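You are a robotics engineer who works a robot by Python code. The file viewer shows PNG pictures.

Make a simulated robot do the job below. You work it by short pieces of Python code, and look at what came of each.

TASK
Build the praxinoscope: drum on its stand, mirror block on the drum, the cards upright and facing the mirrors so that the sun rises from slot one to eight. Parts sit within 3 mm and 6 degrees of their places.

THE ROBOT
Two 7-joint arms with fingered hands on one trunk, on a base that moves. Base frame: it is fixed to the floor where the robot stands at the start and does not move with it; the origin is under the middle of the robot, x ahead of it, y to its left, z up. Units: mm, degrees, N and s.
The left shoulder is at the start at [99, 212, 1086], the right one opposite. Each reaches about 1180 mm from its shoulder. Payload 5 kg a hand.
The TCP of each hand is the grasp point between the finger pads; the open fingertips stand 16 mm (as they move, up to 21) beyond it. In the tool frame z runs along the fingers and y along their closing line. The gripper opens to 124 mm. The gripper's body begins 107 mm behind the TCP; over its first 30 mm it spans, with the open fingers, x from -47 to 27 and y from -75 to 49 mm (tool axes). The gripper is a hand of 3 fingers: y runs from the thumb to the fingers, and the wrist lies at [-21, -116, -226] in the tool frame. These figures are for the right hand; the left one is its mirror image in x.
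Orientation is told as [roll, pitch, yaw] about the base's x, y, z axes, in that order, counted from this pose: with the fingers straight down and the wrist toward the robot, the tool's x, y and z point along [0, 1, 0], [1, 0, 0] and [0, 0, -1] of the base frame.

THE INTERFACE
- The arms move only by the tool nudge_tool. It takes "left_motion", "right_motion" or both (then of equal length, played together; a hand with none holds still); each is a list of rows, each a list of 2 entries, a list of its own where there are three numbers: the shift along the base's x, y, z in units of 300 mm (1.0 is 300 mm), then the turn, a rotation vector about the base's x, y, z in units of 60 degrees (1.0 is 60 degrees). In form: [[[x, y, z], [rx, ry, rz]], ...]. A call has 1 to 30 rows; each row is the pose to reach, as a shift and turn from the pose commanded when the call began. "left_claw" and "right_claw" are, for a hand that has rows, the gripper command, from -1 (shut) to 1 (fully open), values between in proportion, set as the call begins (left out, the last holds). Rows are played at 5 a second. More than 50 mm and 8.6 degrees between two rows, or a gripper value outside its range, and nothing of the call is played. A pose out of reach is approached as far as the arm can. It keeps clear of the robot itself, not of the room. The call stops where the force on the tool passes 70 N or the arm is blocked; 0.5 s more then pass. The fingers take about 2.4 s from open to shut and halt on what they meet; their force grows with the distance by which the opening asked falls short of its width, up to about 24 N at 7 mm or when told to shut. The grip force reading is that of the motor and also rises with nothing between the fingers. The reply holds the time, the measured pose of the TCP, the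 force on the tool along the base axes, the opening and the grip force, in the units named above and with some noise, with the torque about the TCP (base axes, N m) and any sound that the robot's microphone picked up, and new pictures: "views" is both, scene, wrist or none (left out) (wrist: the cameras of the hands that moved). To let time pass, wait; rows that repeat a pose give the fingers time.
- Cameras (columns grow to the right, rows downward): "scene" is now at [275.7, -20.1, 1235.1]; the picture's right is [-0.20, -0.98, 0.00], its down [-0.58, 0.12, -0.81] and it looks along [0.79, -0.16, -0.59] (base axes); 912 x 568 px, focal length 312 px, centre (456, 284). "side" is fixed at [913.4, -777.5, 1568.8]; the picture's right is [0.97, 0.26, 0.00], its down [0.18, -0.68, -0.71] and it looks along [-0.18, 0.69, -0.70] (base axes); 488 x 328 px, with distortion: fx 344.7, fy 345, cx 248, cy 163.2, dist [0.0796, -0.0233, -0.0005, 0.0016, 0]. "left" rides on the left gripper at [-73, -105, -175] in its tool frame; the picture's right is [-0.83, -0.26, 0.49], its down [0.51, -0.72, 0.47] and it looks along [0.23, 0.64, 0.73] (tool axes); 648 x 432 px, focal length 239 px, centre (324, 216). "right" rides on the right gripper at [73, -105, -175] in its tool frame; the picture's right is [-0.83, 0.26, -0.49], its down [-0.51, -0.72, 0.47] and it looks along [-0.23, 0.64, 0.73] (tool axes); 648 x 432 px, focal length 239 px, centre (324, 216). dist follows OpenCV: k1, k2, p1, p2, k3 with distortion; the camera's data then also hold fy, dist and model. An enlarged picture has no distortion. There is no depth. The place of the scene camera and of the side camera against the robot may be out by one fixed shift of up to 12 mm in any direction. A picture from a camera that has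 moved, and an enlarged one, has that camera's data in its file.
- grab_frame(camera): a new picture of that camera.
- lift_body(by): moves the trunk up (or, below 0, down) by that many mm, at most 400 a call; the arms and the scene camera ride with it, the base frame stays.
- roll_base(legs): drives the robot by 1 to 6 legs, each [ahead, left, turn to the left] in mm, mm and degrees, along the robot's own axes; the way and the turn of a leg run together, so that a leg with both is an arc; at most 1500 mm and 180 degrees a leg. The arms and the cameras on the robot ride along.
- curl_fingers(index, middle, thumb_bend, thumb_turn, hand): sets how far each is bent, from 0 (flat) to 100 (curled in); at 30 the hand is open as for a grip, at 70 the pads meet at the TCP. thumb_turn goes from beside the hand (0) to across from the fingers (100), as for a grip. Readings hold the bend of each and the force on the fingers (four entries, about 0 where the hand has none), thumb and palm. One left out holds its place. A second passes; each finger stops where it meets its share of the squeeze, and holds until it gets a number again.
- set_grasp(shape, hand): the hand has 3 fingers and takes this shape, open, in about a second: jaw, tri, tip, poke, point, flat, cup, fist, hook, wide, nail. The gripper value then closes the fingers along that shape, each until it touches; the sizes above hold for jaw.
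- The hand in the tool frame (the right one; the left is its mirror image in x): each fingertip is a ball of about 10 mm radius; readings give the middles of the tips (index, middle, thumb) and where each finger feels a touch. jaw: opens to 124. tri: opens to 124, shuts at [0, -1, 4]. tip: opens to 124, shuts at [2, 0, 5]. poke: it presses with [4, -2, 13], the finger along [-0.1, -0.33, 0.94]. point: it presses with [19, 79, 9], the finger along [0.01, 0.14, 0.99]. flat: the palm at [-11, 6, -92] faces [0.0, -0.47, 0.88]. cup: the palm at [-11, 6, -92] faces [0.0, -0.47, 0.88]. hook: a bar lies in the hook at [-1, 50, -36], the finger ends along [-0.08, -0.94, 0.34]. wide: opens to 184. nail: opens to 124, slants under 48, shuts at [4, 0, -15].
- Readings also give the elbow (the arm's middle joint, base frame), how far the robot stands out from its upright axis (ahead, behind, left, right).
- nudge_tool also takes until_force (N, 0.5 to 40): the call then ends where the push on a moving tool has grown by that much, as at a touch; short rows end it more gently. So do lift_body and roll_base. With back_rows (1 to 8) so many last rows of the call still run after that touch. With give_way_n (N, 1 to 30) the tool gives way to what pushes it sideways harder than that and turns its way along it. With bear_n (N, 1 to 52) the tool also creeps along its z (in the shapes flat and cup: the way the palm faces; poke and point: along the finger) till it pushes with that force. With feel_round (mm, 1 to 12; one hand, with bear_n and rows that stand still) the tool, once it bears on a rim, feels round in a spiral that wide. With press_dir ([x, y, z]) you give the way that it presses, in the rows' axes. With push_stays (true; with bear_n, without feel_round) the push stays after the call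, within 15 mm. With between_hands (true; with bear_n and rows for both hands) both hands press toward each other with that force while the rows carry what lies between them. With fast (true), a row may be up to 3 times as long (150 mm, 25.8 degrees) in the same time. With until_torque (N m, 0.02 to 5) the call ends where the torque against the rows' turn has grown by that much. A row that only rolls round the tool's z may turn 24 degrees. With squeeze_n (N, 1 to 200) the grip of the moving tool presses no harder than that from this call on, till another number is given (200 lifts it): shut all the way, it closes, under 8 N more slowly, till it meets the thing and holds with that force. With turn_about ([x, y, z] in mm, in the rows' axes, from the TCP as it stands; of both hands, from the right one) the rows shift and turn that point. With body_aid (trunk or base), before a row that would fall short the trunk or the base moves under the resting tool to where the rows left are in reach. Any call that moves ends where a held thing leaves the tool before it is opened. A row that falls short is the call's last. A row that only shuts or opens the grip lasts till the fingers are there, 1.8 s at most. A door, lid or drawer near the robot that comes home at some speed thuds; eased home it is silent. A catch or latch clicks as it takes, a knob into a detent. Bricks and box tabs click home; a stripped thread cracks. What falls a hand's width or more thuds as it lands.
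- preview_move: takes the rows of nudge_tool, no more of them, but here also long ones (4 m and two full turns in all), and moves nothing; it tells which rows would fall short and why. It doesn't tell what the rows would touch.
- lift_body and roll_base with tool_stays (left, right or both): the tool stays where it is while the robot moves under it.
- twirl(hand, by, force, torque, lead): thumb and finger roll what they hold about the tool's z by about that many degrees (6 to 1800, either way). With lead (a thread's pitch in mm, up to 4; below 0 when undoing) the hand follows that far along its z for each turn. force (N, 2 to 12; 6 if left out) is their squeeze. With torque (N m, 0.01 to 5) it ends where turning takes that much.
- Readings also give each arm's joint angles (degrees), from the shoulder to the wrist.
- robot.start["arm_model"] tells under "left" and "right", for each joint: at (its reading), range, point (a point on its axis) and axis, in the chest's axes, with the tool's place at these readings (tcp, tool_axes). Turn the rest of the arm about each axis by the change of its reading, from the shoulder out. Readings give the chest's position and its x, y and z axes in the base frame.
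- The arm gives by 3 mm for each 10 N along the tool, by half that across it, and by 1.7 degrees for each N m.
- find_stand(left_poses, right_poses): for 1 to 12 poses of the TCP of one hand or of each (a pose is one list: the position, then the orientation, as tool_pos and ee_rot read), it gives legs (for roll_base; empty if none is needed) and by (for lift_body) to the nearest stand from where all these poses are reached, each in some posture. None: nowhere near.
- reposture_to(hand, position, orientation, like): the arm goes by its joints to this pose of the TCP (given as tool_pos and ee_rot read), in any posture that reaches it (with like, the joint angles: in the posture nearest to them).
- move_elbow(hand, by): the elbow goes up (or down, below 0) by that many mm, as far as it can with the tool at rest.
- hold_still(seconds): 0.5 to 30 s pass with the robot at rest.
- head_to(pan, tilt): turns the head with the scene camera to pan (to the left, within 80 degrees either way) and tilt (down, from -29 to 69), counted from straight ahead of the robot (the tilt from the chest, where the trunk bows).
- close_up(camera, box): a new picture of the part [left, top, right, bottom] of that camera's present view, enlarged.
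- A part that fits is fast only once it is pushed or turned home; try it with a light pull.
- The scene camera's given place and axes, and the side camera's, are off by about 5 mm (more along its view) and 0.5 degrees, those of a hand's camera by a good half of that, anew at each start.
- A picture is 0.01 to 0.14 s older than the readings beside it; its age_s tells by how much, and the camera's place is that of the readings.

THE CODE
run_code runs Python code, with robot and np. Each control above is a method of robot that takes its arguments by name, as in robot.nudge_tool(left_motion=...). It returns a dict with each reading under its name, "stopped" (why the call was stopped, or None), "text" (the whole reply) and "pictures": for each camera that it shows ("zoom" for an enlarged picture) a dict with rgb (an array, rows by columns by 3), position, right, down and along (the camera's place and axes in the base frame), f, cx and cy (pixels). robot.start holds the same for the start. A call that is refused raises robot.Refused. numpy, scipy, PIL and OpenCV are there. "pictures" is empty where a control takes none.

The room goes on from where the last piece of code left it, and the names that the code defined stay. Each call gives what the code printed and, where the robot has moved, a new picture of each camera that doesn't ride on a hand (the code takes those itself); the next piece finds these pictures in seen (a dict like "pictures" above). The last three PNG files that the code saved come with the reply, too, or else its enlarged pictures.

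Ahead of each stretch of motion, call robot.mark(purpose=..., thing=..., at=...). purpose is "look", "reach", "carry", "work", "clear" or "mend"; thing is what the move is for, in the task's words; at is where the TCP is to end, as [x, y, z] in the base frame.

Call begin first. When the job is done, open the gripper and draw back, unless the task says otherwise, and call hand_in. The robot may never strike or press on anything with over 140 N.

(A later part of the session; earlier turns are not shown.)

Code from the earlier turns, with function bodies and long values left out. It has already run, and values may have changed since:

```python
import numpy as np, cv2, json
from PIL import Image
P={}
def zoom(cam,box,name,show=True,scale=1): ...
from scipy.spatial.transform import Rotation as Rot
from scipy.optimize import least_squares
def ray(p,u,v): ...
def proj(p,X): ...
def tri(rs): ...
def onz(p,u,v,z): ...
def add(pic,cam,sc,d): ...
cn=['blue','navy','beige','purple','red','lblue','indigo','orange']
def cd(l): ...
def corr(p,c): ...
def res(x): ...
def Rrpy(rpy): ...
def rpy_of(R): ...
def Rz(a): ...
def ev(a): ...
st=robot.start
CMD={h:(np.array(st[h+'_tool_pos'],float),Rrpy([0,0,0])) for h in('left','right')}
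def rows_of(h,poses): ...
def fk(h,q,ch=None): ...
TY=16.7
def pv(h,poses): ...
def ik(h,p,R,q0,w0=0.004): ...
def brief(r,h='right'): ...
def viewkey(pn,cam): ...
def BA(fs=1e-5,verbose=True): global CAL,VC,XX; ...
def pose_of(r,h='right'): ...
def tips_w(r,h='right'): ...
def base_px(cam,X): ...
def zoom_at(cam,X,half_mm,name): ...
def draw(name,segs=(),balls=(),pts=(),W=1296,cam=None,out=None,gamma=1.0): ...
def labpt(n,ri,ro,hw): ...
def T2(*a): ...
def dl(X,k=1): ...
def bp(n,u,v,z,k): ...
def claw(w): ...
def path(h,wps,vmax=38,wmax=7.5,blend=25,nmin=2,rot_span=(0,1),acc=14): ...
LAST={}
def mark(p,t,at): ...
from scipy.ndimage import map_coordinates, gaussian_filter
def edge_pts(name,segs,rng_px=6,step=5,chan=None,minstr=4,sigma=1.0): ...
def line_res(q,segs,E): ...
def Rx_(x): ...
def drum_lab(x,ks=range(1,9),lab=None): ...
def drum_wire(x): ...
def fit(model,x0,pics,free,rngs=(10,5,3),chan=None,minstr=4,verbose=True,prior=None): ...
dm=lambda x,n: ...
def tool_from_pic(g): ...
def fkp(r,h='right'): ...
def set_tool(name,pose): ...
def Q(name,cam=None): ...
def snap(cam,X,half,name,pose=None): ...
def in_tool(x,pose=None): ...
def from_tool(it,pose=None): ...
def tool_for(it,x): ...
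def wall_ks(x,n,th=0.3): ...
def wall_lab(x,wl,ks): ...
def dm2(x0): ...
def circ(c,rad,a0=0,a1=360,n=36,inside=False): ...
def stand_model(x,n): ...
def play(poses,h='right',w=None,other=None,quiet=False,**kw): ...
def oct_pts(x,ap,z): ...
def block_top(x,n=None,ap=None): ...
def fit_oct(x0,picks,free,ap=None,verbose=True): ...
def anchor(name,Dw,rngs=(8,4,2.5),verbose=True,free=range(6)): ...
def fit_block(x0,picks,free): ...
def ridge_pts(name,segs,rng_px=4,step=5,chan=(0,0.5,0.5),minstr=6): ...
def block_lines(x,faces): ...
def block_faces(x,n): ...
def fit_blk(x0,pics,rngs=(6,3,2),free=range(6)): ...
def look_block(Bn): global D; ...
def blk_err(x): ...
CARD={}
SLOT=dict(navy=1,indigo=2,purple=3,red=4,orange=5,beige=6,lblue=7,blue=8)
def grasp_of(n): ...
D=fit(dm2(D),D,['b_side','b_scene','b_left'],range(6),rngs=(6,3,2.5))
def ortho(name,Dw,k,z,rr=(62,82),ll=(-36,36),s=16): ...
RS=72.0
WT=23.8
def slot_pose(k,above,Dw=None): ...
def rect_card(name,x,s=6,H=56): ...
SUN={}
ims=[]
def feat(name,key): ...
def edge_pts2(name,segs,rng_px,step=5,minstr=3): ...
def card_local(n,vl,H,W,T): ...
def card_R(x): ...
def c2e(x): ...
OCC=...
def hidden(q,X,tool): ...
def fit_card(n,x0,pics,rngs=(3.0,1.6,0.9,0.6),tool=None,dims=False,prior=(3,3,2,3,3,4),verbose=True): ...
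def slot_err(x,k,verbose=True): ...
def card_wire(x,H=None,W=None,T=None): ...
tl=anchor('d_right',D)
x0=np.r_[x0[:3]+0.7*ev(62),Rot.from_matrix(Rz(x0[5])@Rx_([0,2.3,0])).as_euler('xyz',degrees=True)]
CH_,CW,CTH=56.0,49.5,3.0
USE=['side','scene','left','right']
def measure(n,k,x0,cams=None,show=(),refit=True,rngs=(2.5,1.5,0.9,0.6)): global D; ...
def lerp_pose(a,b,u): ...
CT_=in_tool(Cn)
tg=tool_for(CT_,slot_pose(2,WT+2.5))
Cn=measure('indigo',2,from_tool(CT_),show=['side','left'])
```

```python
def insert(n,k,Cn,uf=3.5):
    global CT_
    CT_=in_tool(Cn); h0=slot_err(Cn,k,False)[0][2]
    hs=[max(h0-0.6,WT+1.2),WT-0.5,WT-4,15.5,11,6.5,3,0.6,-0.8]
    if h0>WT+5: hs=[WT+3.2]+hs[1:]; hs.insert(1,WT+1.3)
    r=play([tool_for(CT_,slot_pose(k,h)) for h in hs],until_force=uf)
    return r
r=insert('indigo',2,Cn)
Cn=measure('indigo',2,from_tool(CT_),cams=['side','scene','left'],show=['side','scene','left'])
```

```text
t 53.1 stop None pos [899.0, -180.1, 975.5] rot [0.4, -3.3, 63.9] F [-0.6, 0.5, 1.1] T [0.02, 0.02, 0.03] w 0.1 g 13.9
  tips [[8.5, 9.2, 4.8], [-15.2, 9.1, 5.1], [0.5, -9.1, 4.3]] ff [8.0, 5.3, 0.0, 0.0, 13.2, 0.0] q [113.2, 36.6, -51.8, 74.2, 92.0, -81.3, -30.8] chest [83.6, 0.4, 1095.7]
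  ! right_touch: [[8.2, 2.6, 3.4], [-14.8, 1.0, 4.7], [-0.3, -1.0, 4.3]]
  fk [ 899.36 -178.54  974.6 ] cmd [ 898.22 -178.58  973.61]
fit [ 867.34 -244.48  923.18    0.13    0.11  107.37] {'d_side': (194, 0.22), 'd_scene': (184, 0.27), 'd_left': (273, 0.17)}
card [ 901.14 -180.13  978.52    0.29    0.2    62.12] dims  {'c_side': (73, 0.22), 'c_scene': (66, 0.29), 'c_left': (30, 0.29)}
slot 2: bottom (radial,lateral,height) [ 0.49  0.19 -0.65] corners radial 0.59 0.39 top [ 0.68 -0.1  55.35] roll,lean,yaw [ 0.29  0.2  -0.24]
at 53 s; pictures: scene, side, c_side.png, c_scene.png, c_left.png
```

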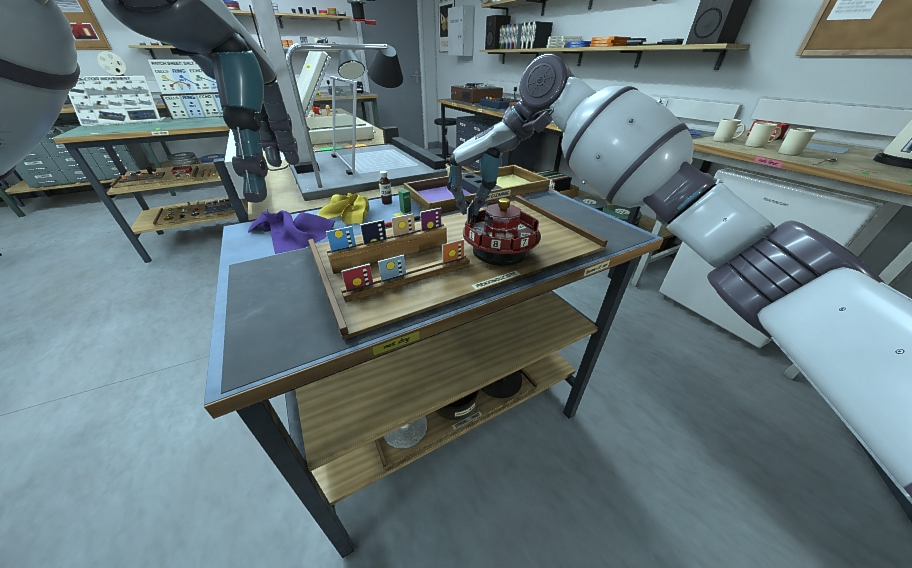

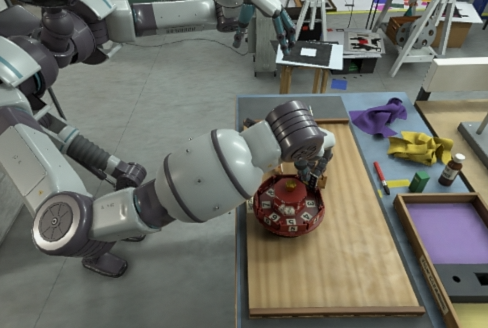

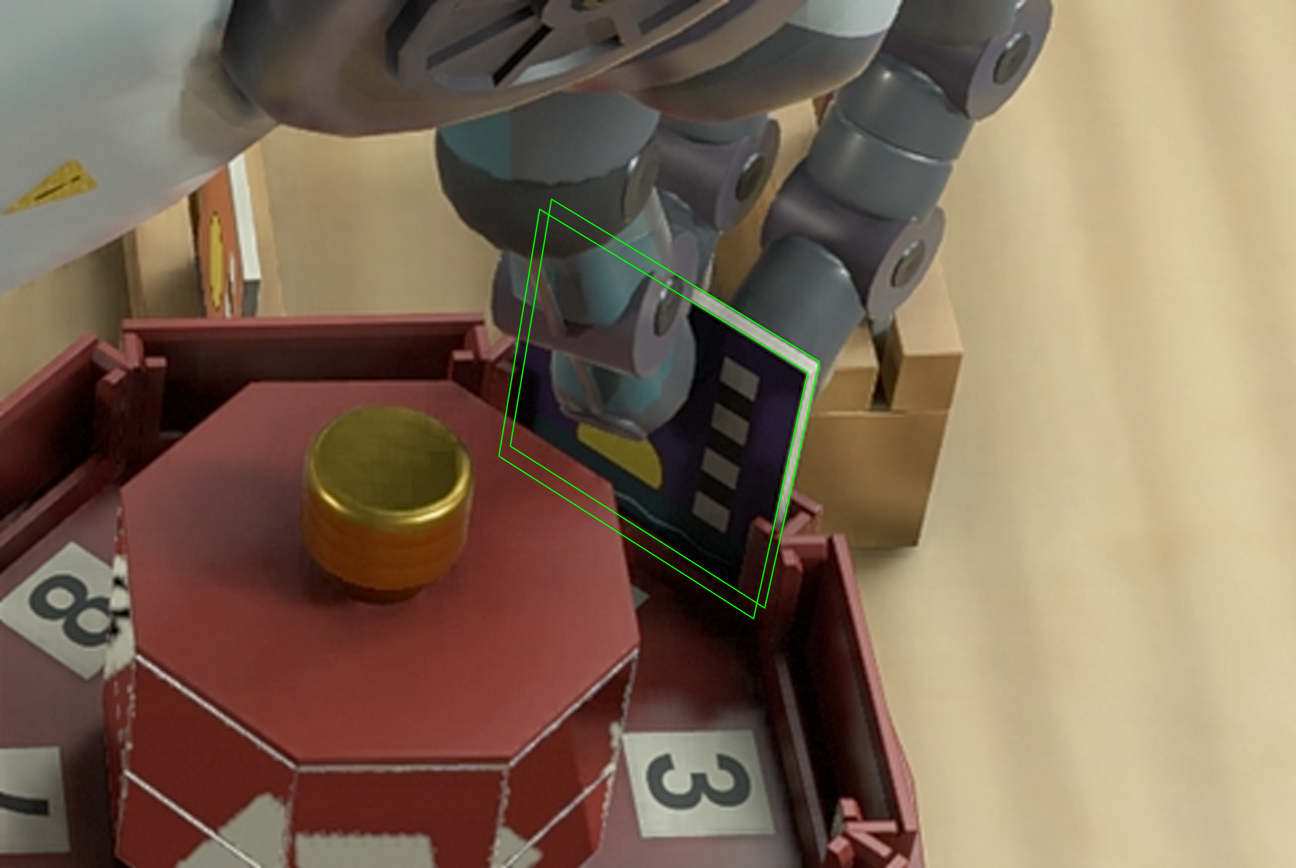

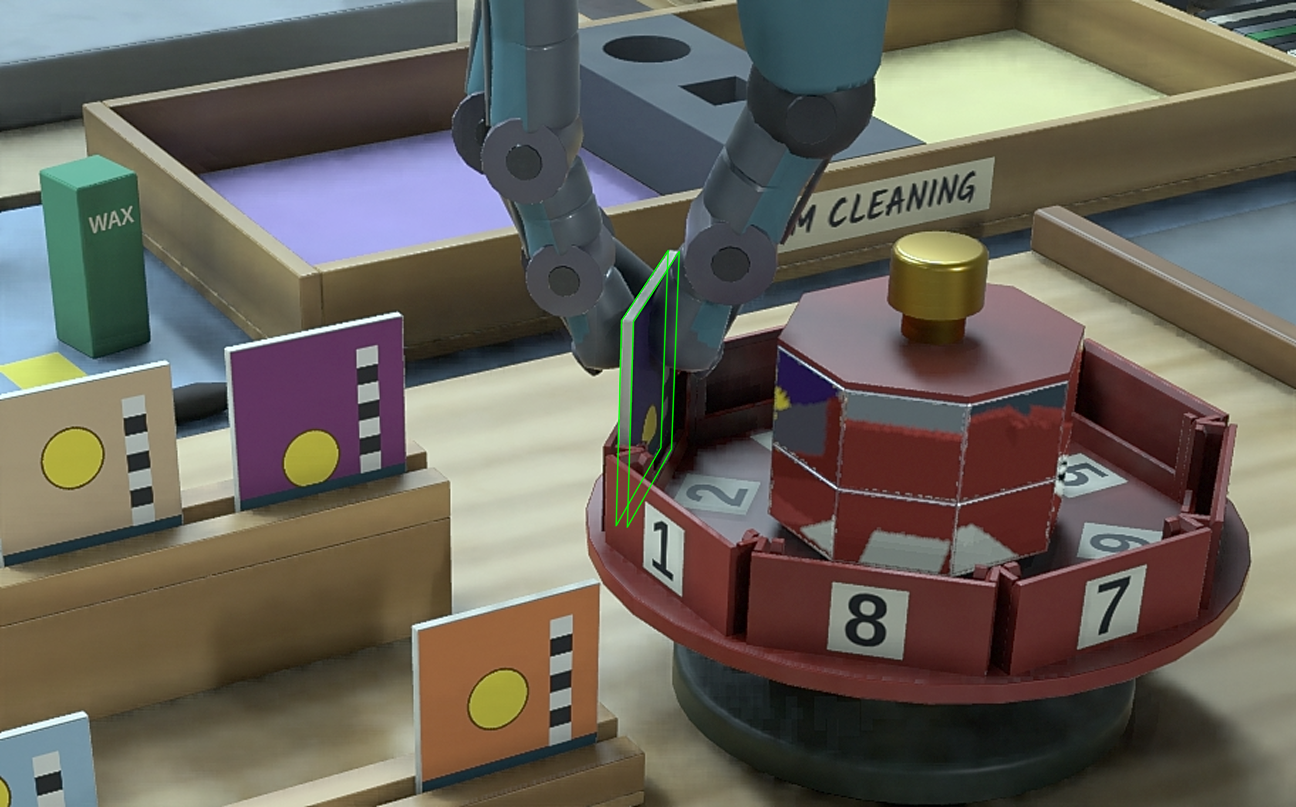

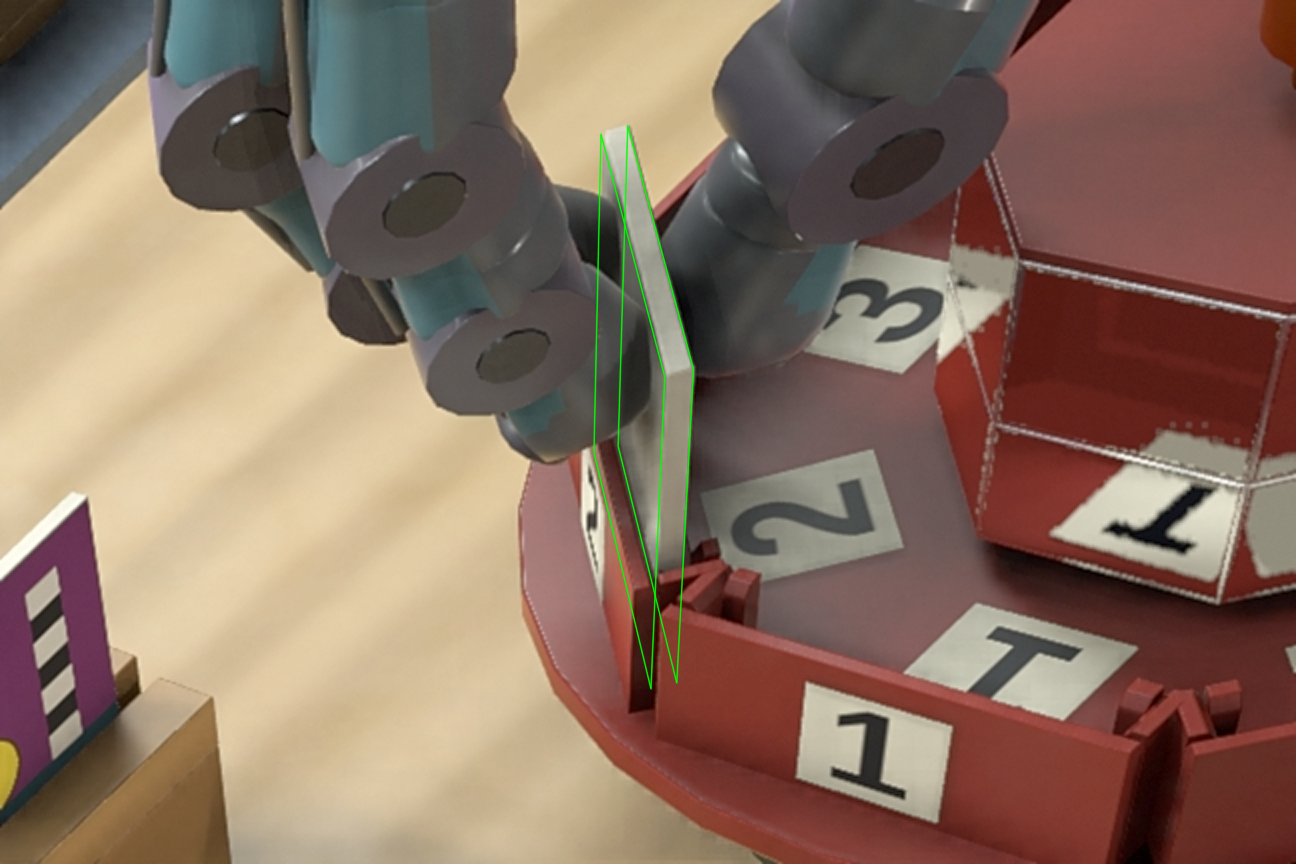

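```python
PLACED={2:'indigo'}; INRACK=set(cn)-{'indigo'}
def box_dist(X,x,H,W,T):
    Y=(X-x[:3])@Rx_(x[3:6])+[0,0,H/2]; d=np.abs(Y)-[T/2,W/2,H/2]; return np.linalg.norm(np.maximum(d,0),axis=1)+np.minimum(d.max(1),0)
def cyl_dist(X,c,rad,z0,z1):
    a=np.linalg.norm(X[:,:2]-c[:2],axis=1)-rad; b=np.abs(X[:,2]-(z0+z1)/2)-(z1-z0)/2; d=np.stack([a,b],1)
    return np.linalg.norm(np.maximum(d,0),axis=1)+np.minimum(d.max(1),0)
def clearance(pose,held=None,w=0,skip=()):
    a,b=pose; X=[];rad=[]
    for p_,q_,r_ in OCC:
        for s_ in np.linspace(0,1,5):
            v=np.array(p_)*(1-s_)+np.array(q_)*s_; v[1]+=np.sign(v[1])*w/2*np.clip(1+v[2]/120,0,1); X.append(a+b@v); rad.append(r_+1.5)
    if held is not None:
        c=a+b@held[0]; R=b@held[1]
        for l in np.linspace(-25,25,7):
            for z in(-56,-42,-28,-14): X.append(c+R@[0,l,z]); rad.append(1.5)
    X=np.array(X); rad=np.array(rad); ds={}
    for n in INRACK:
        if n not in skip: ds[n]=box_dist(X,CARD[n],56,49.5,3)
    for k,n in PLACED.items():
        if n not in skip: ds[n]=box_dist(X,slot_pose(k,-0.5),56,49.5,3)
    ds['knob']=cyl_dist(X,D,12,D[2],D[2]+73); ds['block']=cyl_dist(X,D,38,D[2],D[2]+51); ds['drum']=cyl_dist(X,D,84,D[2]-6,D[2]+WT)
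    k=min(ds,key=lambda k:(ds[k]-rad).min()); return (ds[k]-rad).min(),k
def path_clear(pl,**kw):
    seq=[CMD['right']]+list(pl); out=[]
    for a,b in zip(seq[:-1],seq[1:]): out.append(min(clearance(lerp_pose(a,b,u),**kw) for u in(.33,.67,1)))
    return out
Rc=Rrpy([0,0,TY+1.2]); GOFF=np.array([-3.0,0.7,4.5]); GD=8.5; WOPEN=17
def plan_reach(n,prev):
    G=grasp_of(n); p0,R0_=CMD['right']; ang=np.degrees(np.linalg.norm(Rot.from_matrix(Rc@R0_.T).as_rotvec())); hov=G+[0,0,27]
    for zt in np.arange(p0[2]+33,p0[2]+90,5):
        for frac in(0.5,0.3,0.0):
            mid=np.r_[hov[:2]+(p0[:2]-hov[:2])*frac,zt]; wps=[np.r_[p0[:2],zt],mid]
            if frac>0 and zt-hov[2]>25: wps.append(hov+[0,0,min(18,zt-hov[2])])
            L=np.linalg.norm(hov-p0)+40
            pl=path('right',wps+[hov,Rc],vmax=34,blend=[zt-p0[2]-20,45,16],acc=12,rot_span=(27/L,0.96))
            c=path_clear(pl,w=WOPEN,skip=(prev,)); own=path_clear(pl,w=WOPEN)
            far=[o for o,(p,R) in zip(own,pl) if np.linalg.norm(p[:2]-p0[:2])>3]
            if min(c)[0]>min(7,c[0][0]-.5) and min(far)[0]>4: print('reach',n,'zt',zt,len(pl),'rows; clear',min(c),min(far)); return pl
    raise ValueError('no path')
def check_rack(n):
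    tl=CMD['right']
    for cam in('scene','side','right'): snap(cam,CARD[n][:3]-[0,0,15],45,'c_'+cam)
    x=fit_card(n,CARD[n],['c_scene','c_side'],tool=tl,rngs=(2,1,.6),prior=(1.5,2,.5,.5,1.5,1))
    y=fit_card(n,x,['c_right'],tool=tl,rngs=(3,1.5,.8),prior=(3,3,.1,.1,.1,.1))
    print('moved in rack',Rz(-TY)@(x[:3]-CARD[n][:3]),' seen from the hand',Rz(-TY)@(y[:3]-x[:3]))
    draw('c_right',card_wire(y),gamma=0.8)
    return x,y
pl=plan_reach('purple','indigo'); pv('right',pl)
mark('clear','card in slot 2',CMD['right'][0]+[0,0,30])
r=play([CMD['right']],w=WOPEN,quiet=True)
mark('reach','card for slot 3',grasp_of('purple'))
r=play(pl)
x,y=check_rack('purple')
```

```text
reach purple zt 1006.6079458451325 11 rows; clear (np.float64(-0.3977675705115864), 'block') (np.float64(9.527080845137373), 'indigo')
every row is in reach
right fingertips at the last pose, as now bent (base frame): [[933.0, -84.0, 980.0], [940.0, -106.0, 980.0], [918.0, -97.0, 981.0]]
t 57.2 stop None pos [926.8, -94.5, 985.0] rot [-0.2, 0.1, 17.7] F [0.0, 1.0, 0.0] T [0.0, -0.01, -0.04] w 17.4 g 0.0
  tips [[8.8, 17.7, 4.9], [-16.4, 18.5, 4.2], [0.3, -20.1, 3.5]] ff [0.1, 0.1, 0.0, 0.0, 0.2, 0.1] q [118.7, 31.1, -62.1, 83.0, 61.8, -80.3, 28.3] chest [83.0, 0.1, 1097.2]
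  fk [926.77 -94.07 986.  ] cmd [925.76 -94.   984.96]
card [927.16 -96.84 962.06  -0.17   0.04  16.84] dims  {'c_scene': (119, 0.23), 'c_side': (90, 0.41)}
card [927.41 -96.31 962.07  -0.15   0.13  17.75] dims  {'c_right': (80, 0.5)}
moved in rack [-0.23 -0.13  0.11]  seen from the hand [0.38 0.44 0.01]
at 57 s; pictures: scene, side, c_right.png
```

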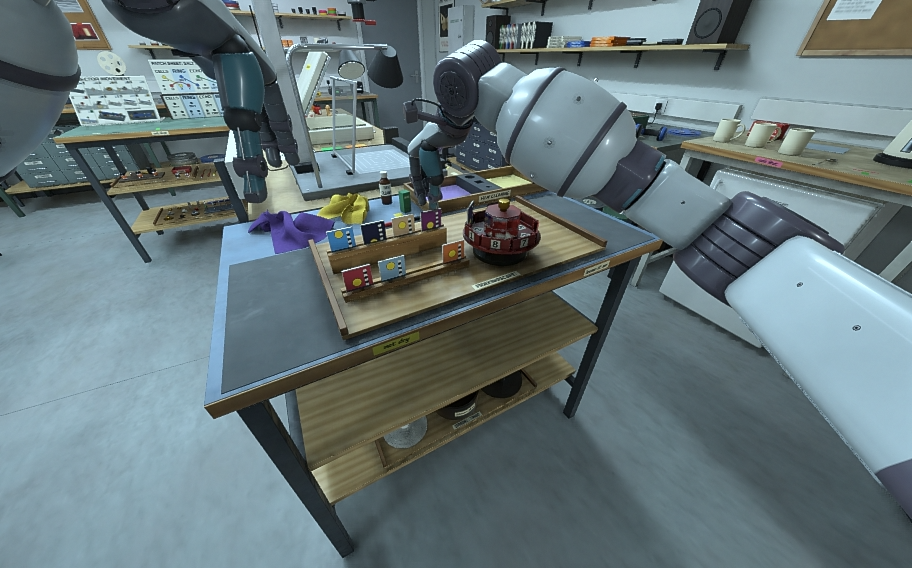

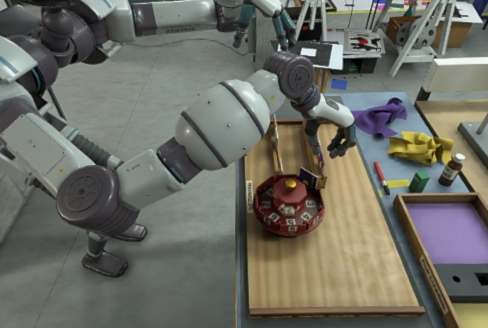

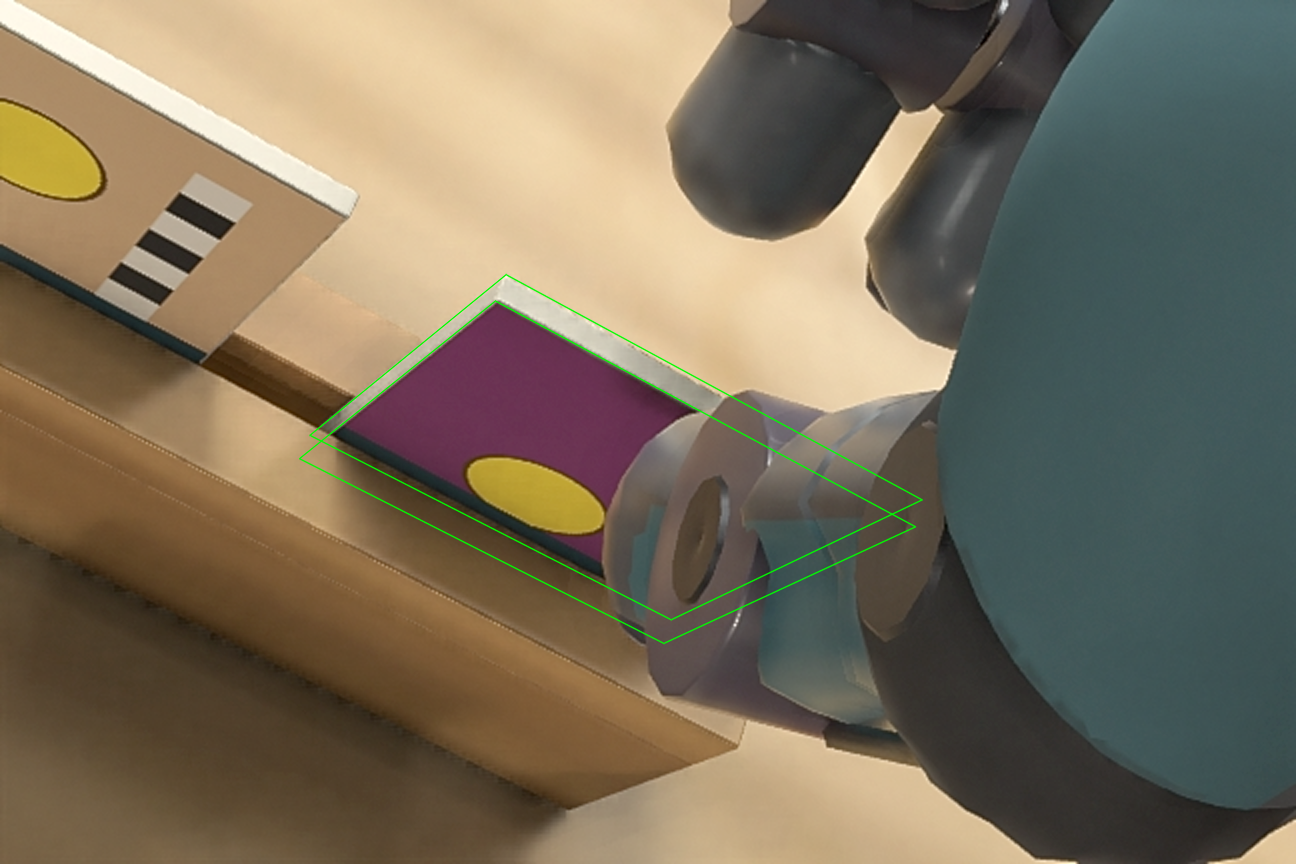

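```python
WOPEN=14
def pick(n,y):
    global CT_
    G=y[:3]*[1,1,0]+[0,0,CARD[n][2]-GD]-Rc@GOFF
    r=play(path('right',[G,Rc],vmax=10,acc=5),quiet=True)
    assert not r['stopped'],r['stopped']
    r=play([CMD['right']],w=0,squeeze_n=14)
    c=np.r_[G+Rc@GOFF+[0,0,GD],0,0,TY]; CT_=in_tool(c); INRACK.discard(n)
    return r
def plan_carry(n,k,hov=6.0):
    p1,R1=tool_for(CT_,slot_pose(k,WT+hov)); p0=CMD['right'][0]; a=D[5]-(k-1)*45; best=None
    for zt in np.arange(p1[2]+4,p1[2]+75,5):
        for out in(0,14,28):
            up=np.r_[p0[:2],zt]; over=np.r_[p1[:2],zt]; wps=[up]; bl=[min(70,zt-p0[2]-16)]
            if out:
                dirn=(p0-p1)*[1,1,0]; dirn/=np.linalg.norm(dirn); wps.append(over+ev(a)*out+dirn*25); bl.append(30)
                if zt-p1[2]>10: wps.append(over); bl.append(14)
            else: wps.append(over); bl.append(18)
            L=np.linalg.norm(over-up)+(zt-p0[2])+(zt-p1[2])
            pl=path('right',wps+[p1,R1],vmax=30,blend=bl,acc=10,rot_span=(22/L,1-(zt-p1[2]+2)/L*0.8))
            c=path_clear(pl,held=CT_)
            ok=all(v>=(7 if np.linalg.norm(p[:2]-p1[:2])>12 else 4.0) for (v,_),(p,R) in zip(c,pl))
            if ok: print('carry',n,'zt',zt,'out',out,len(pl),'rows; clear',min(c)); return pl
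    raise ValueError('no path')
def carry(n,k,other=None):
    pl=plan_carry(n,k)
    t=robot.preview_move(right_motion=rows_of('right',pl))['text']; print(t.split('\n')[0]); assert 'every row' in t
    mark('carry',f'card for slot {k}',tool_for(CT_,slot_pose(k,0))[0])
    return play(pl,other=other(len(pl)) if other else None)
r=pick('purple',y)
assert r['right_finger forces'][4]>3
r=carry('purple',3)
Cn=measure('purple',3,from_tool(CT_),show=['side','scene','left'],rngs=(3.5,2,1,.6))
```

```text
t 59.6 stop None pos [925.6, -94.9, 957.9] rot [-0.2, 0.1, 17.7] F [0.9, -0.7, 0.1] T [0.0, 0.0, -0.05] w 0.1 g 13.9
  tips [[9.7, 9.1, 4.3], [-15.3, 8.8, 3.3], [1.4, -10.2, 3.6]] ff [7.9, 2.3, 0.0, 0.1, 10.2, 0.1] q [117.5, 31.9, -63.4, 84.0, 61.2, -78.4, 29.0] chest [84.1, -0.8, 1093.7]
  ! right_touch: [[9.0, 2.0, 4.9], [-16.4, 1.5, 4.0], [-0.2, -0.5, 3.8]]
  fk [927.   -95.68 957.7 ] cmd [925.82 -93.67 957.96]
carry purple zt 1008.978155234227 out 28 9 rows; clear (np.float64(4.5), 'drum')
every row is in reach
t 61.8 stop None pos [936.9, -221.2, 1005.8] rot [-0.3, -0.1, 18.3] F [-0.3, -0.4, -0.1] T [0.03, 0.02, 0.04] w 0.3 g 13.9
  tips [[9.4, 7.6, 4.6], [-16.2, 8.8, 4.4], [1.5, -9.2, 3.1]] ff [8.9, 4.5, 0.1, 0.0, 13.4, 0.0] q [118.9, 39.5, -59.2, 80.4, 67.7, -79.2, 17.1] chest [83.2, -0.7, 1095.8]
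  ! right_touch: [[9.1, 1.5, 4.0], [-14.5, 1.7, 3.4], [0.3, -0.9, 3.9]]
  fk [ 935.45 -221.59 1004.27] cmd [ 934.44 -220.37 1004.98]
fit [ 867.15 -244.51  923.18    0.13    0.11  106.81] {'d_side': (195, 0.21), 'd_scene': (184, 0.27), 'd_left': (287, 0.18)}
fit [ 866.43 -243.14  923.94   -0.02    0.38  107.05] {'d_right': (171, 0.09)}
true tool [ 935.56 -222.33 1004.04] [ 0.28  0.14 18.33]
card [ 936.97 -223.31 1010.44    1.14    1.87   18.84] dims  {'c_side': (94, 0.19), 'c_scene': (100, 0.27), 'c_left': (104, 0.35), 'c_right': (69, 0.66)}
slot 3: bottom (radial,lateral,height) [-0.9   1.16 31.31] corners radial -1.76 -0.04 top [ 0.96  0.11 87.27] roll,lean,yaw [1.14 1.87 2.03]
at 62 s; pictures: scene, side, c_side.png, c_scene.png, c_left.png
```

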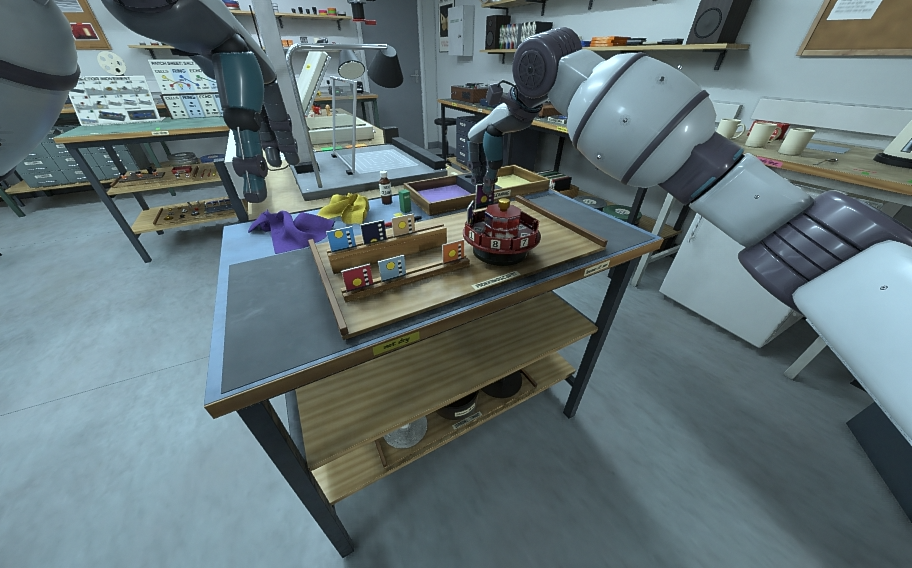

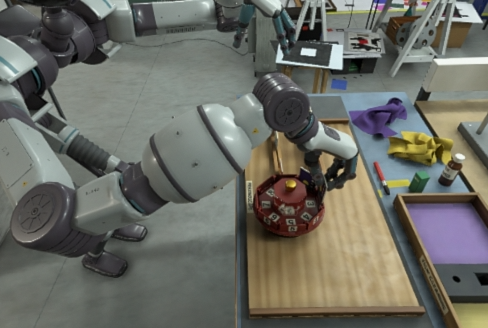

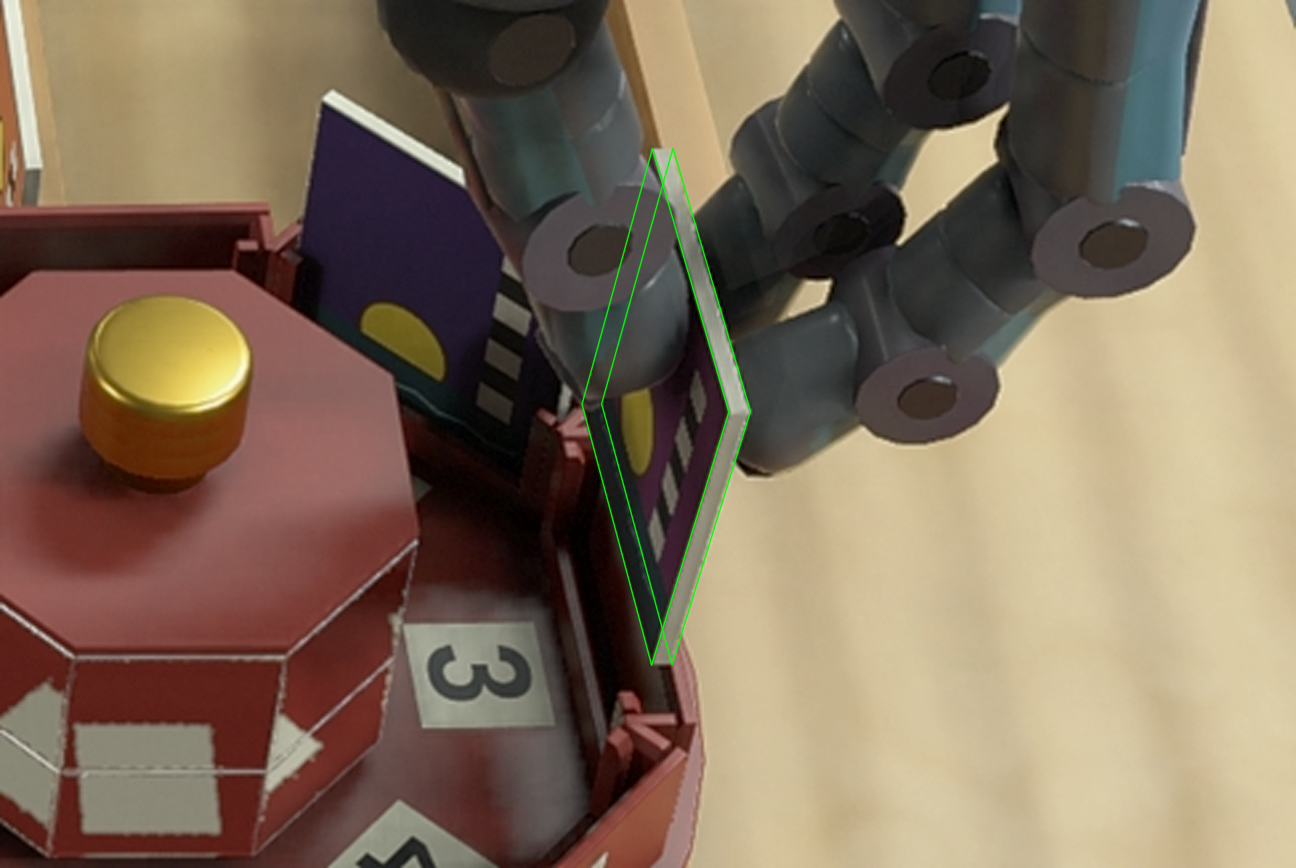

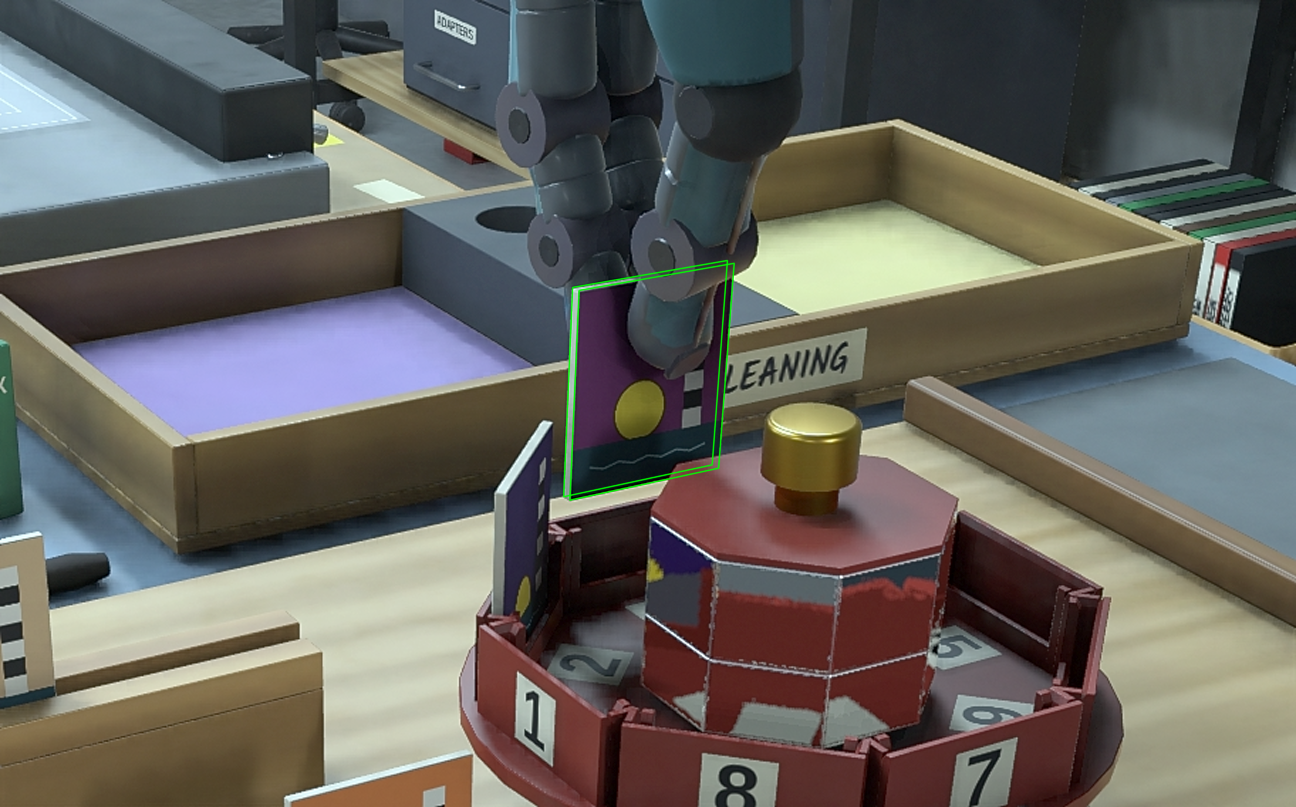

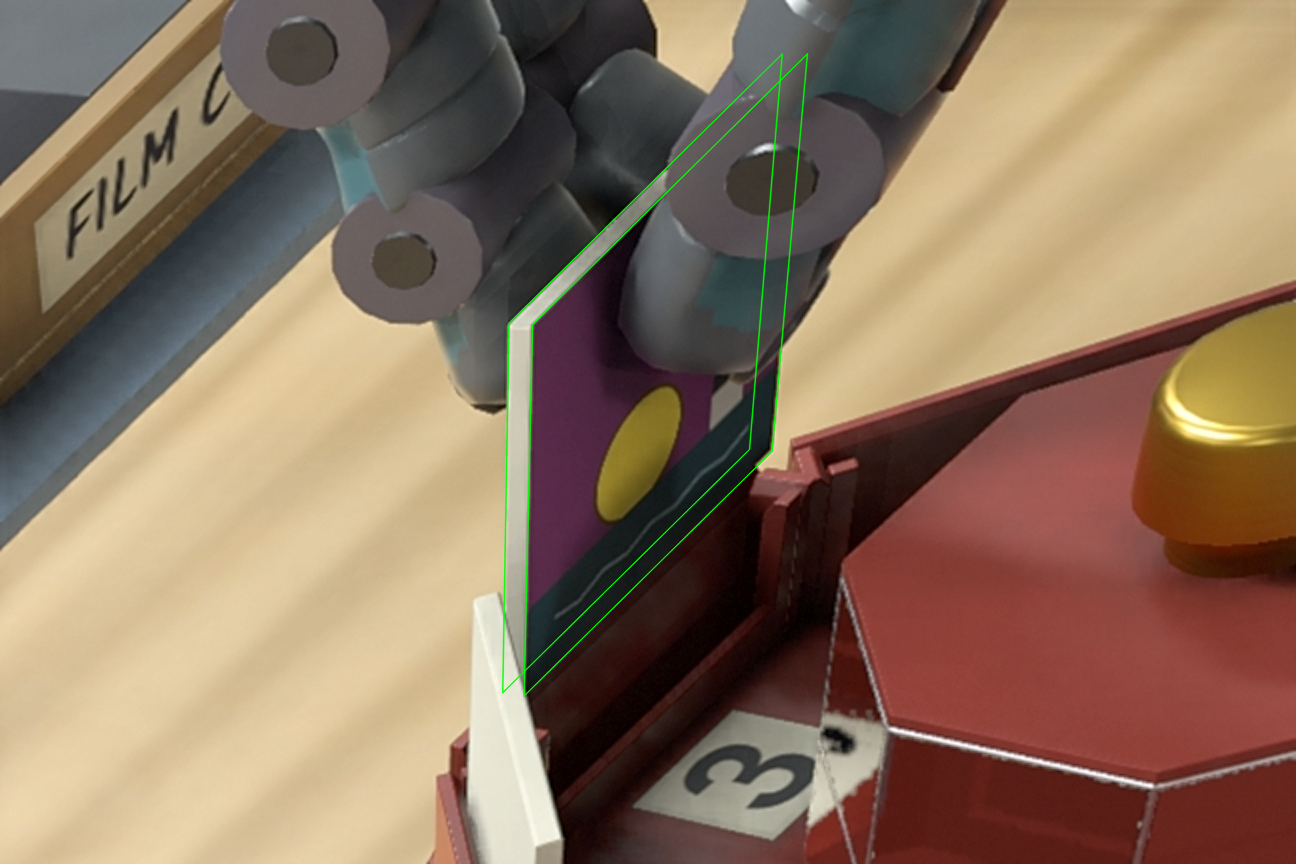

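```python
r=insert('purple',3,Cn)
Cn=measure('purple',3,from_tool(CT_),cams=['side','scene','left'],show=['side','scene'])
```

```text
t 64.2 stop None pos [933.7, -220.8, 973.4] rot [-1.1, -1.7, 16.7] F [0.1, 0.1, 0.7] T [0.0, -0.01, 0.02] w 0.0 g 14.1
  tips [[8.5, 8.6, 5.4], [-16.2, 8.8, 4.4], [1.1, -9.0, 4.6]] ff [9.3, 4.6, 0.0, 0.1, 13.6, 0.0] q [115.9, 40.8, -59.5, 83.7, 64.1, -76.5, 20.4] chest [83.1, -0.5, 1095.8]
  ! right_touch: [[9.0, 2.1, 4.2], [-15.3, 1.4, 4.0], [1.6, -1.5, 3.8]]
  fk [ 934.29 -221.14  972.57] cmd [ 933.85 -220.72  972.8 ]
fit [ 867.31 -244.61  923.18    0.13    0.11  107.05] {'d_side': (190, 0.56), 'd_scene': (146, 0.29), 'd_left': (277, 0.46)}
card [ 935.75 -222.79  978.04   -0.16    0.06   16.94] dims  {'c_side': (88, 0.19), 'c_scene': (45, 0.19), 'c_left': (62, 0.59)}
slot 3: bottom (radial,lateral,height) [-0.24  0.63 -1.14] corners radial -0.19 -0.29 top [-0.17  0.79 54.86] roll,lean,yaw [-0.16  0.06 -0.11]
at 64 s; pictures: scene, side, c_side.png, c_scene.png
```

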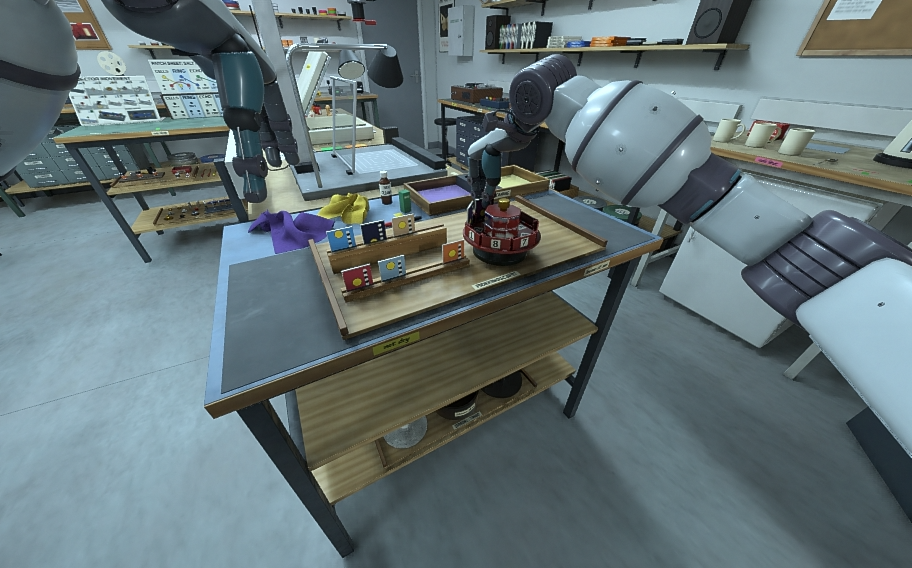

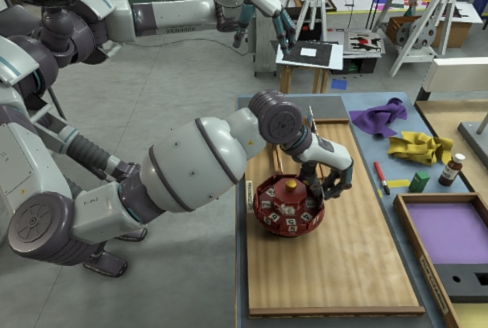

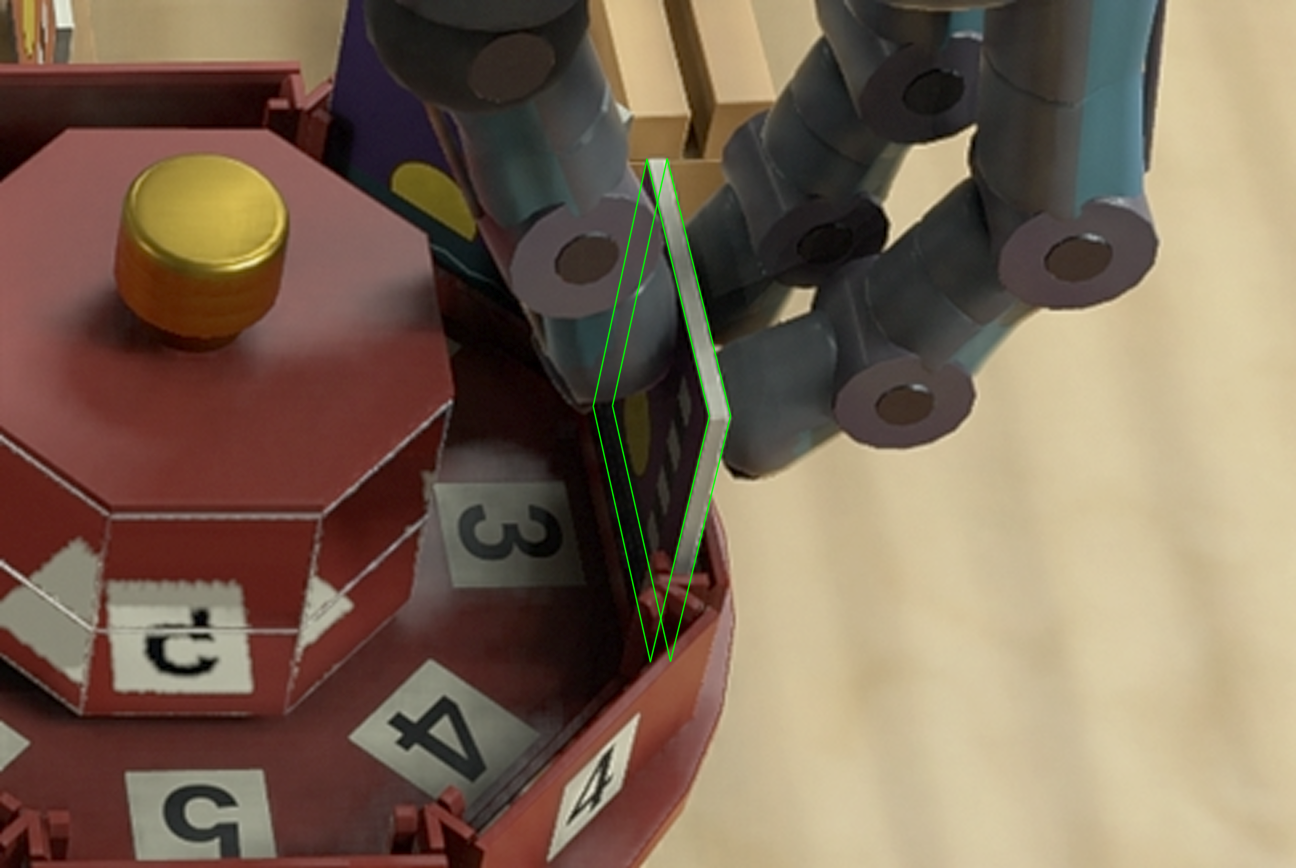

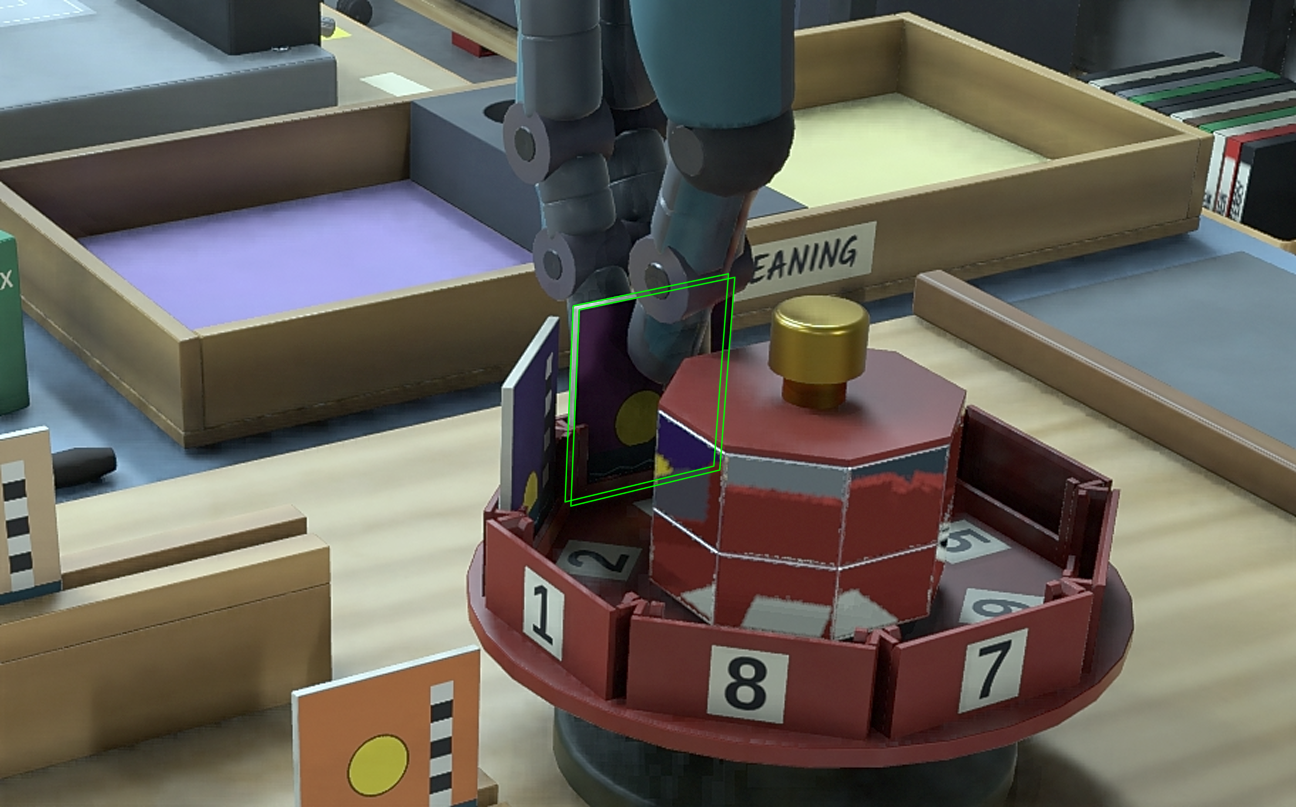

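```python
PLACED[3]='purple'
pl=plan_reach('red','purple')
LP=(np.array([700,300,1135.]),Rrpy([0,0,-35]))
def left_rows(n,m=None):
    m=m or n; k=np.arange(m); v=np.minimum(1,np.minimum((k+.7)/2.5,(m-k-.3)/2.5)); u=np.r_[np.cumsum(v)/v.sum(),np.ones(n-m)]
    return [lerp_pose(CMD['left'],LP,a) for a in u]
ol=left_rows(len(pl),len(pl)-3)
print(robot.preview_move(right_motion=rows_of('right',pl),left_motion=rows_of('left',ol))['text'])
for (a,b),(c,d) in zip(pl,ol):
    rp=[a+b@np.array(v) for v in([73,-105,-175],[-21,-116,-226],[0,20,-120])]; lp=[c+d@np.array(v) for v in([0,-72,2],[0,72,4],[-73,-105,-175],[0,0,-110])]
    print(a.round(0),min(np.linalg.norm(u-v) for u in rp for v in lp).round(0))
g=P['left0']; M=np.stack([g['right'],g['down'],g['along']],1); q=dict(g); q['position']=LP[0]+LP[1]@np.array([-73,-105,-175.]); q['right'],q['down'],q['along']=(Rz(-35)@M).T
print('drum in left picture',proj(q,D[:3]),np.linalg.norm(q['position']-D[:3]))
q,e=ik('left',LP[0],LP[1],np.array(st['left_joint angles'])); print(q,e,fk('left',q)[2][3])
```

```text
reach red zt 1005.7969542221899 14 rows; clear (np.float64(-0.09268103834054386), 'block') (np.float64(10.144151328069029), 'indigo')
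every row is in reach
left fingertips at the last pose, as now bent (base frame): [[753.0, 251.0, 1130.0], [768.0, 271.0, 1129.0], [641.0, 340.0, 1132.0]]
right fingertips at the last pose, as now bent (base frame): [[774.0, 76.0, 950.0], [782.0, 53.0, 951.0], [760.0, 63.0, 951.0]]
[ 934. -221.  981.] 313.0
[ 933. -219. 1000.] 323.0
[ 919. -195. 1006.] 314.0
[ 902. -167. 1006.] 300.0
[ 886. -139. 1006.] 288.0
[ 870. -111. 1006.] 276.0
[ 854.  -83. 1004.] 265.0
[ 838.  -55. 1000.] 254.0
[822. -28. 994.] 245.0
[806.  -0. 988.] 232.0
[790.  27. 981.] 216.0
[775.  53. 975.] 200.0
[768.  65. 963.] 194.0
[768.  65. 955.] 193.0
drum in left picture [438.46  67.14] 730.6395505185883
[124.41  62.03 -51.78 105.97  93.42 -88.94   9.81] 0.0008369684067953482 [ 348.72  620.79 1099.83]
at 64 s; pictures: scene, side
```

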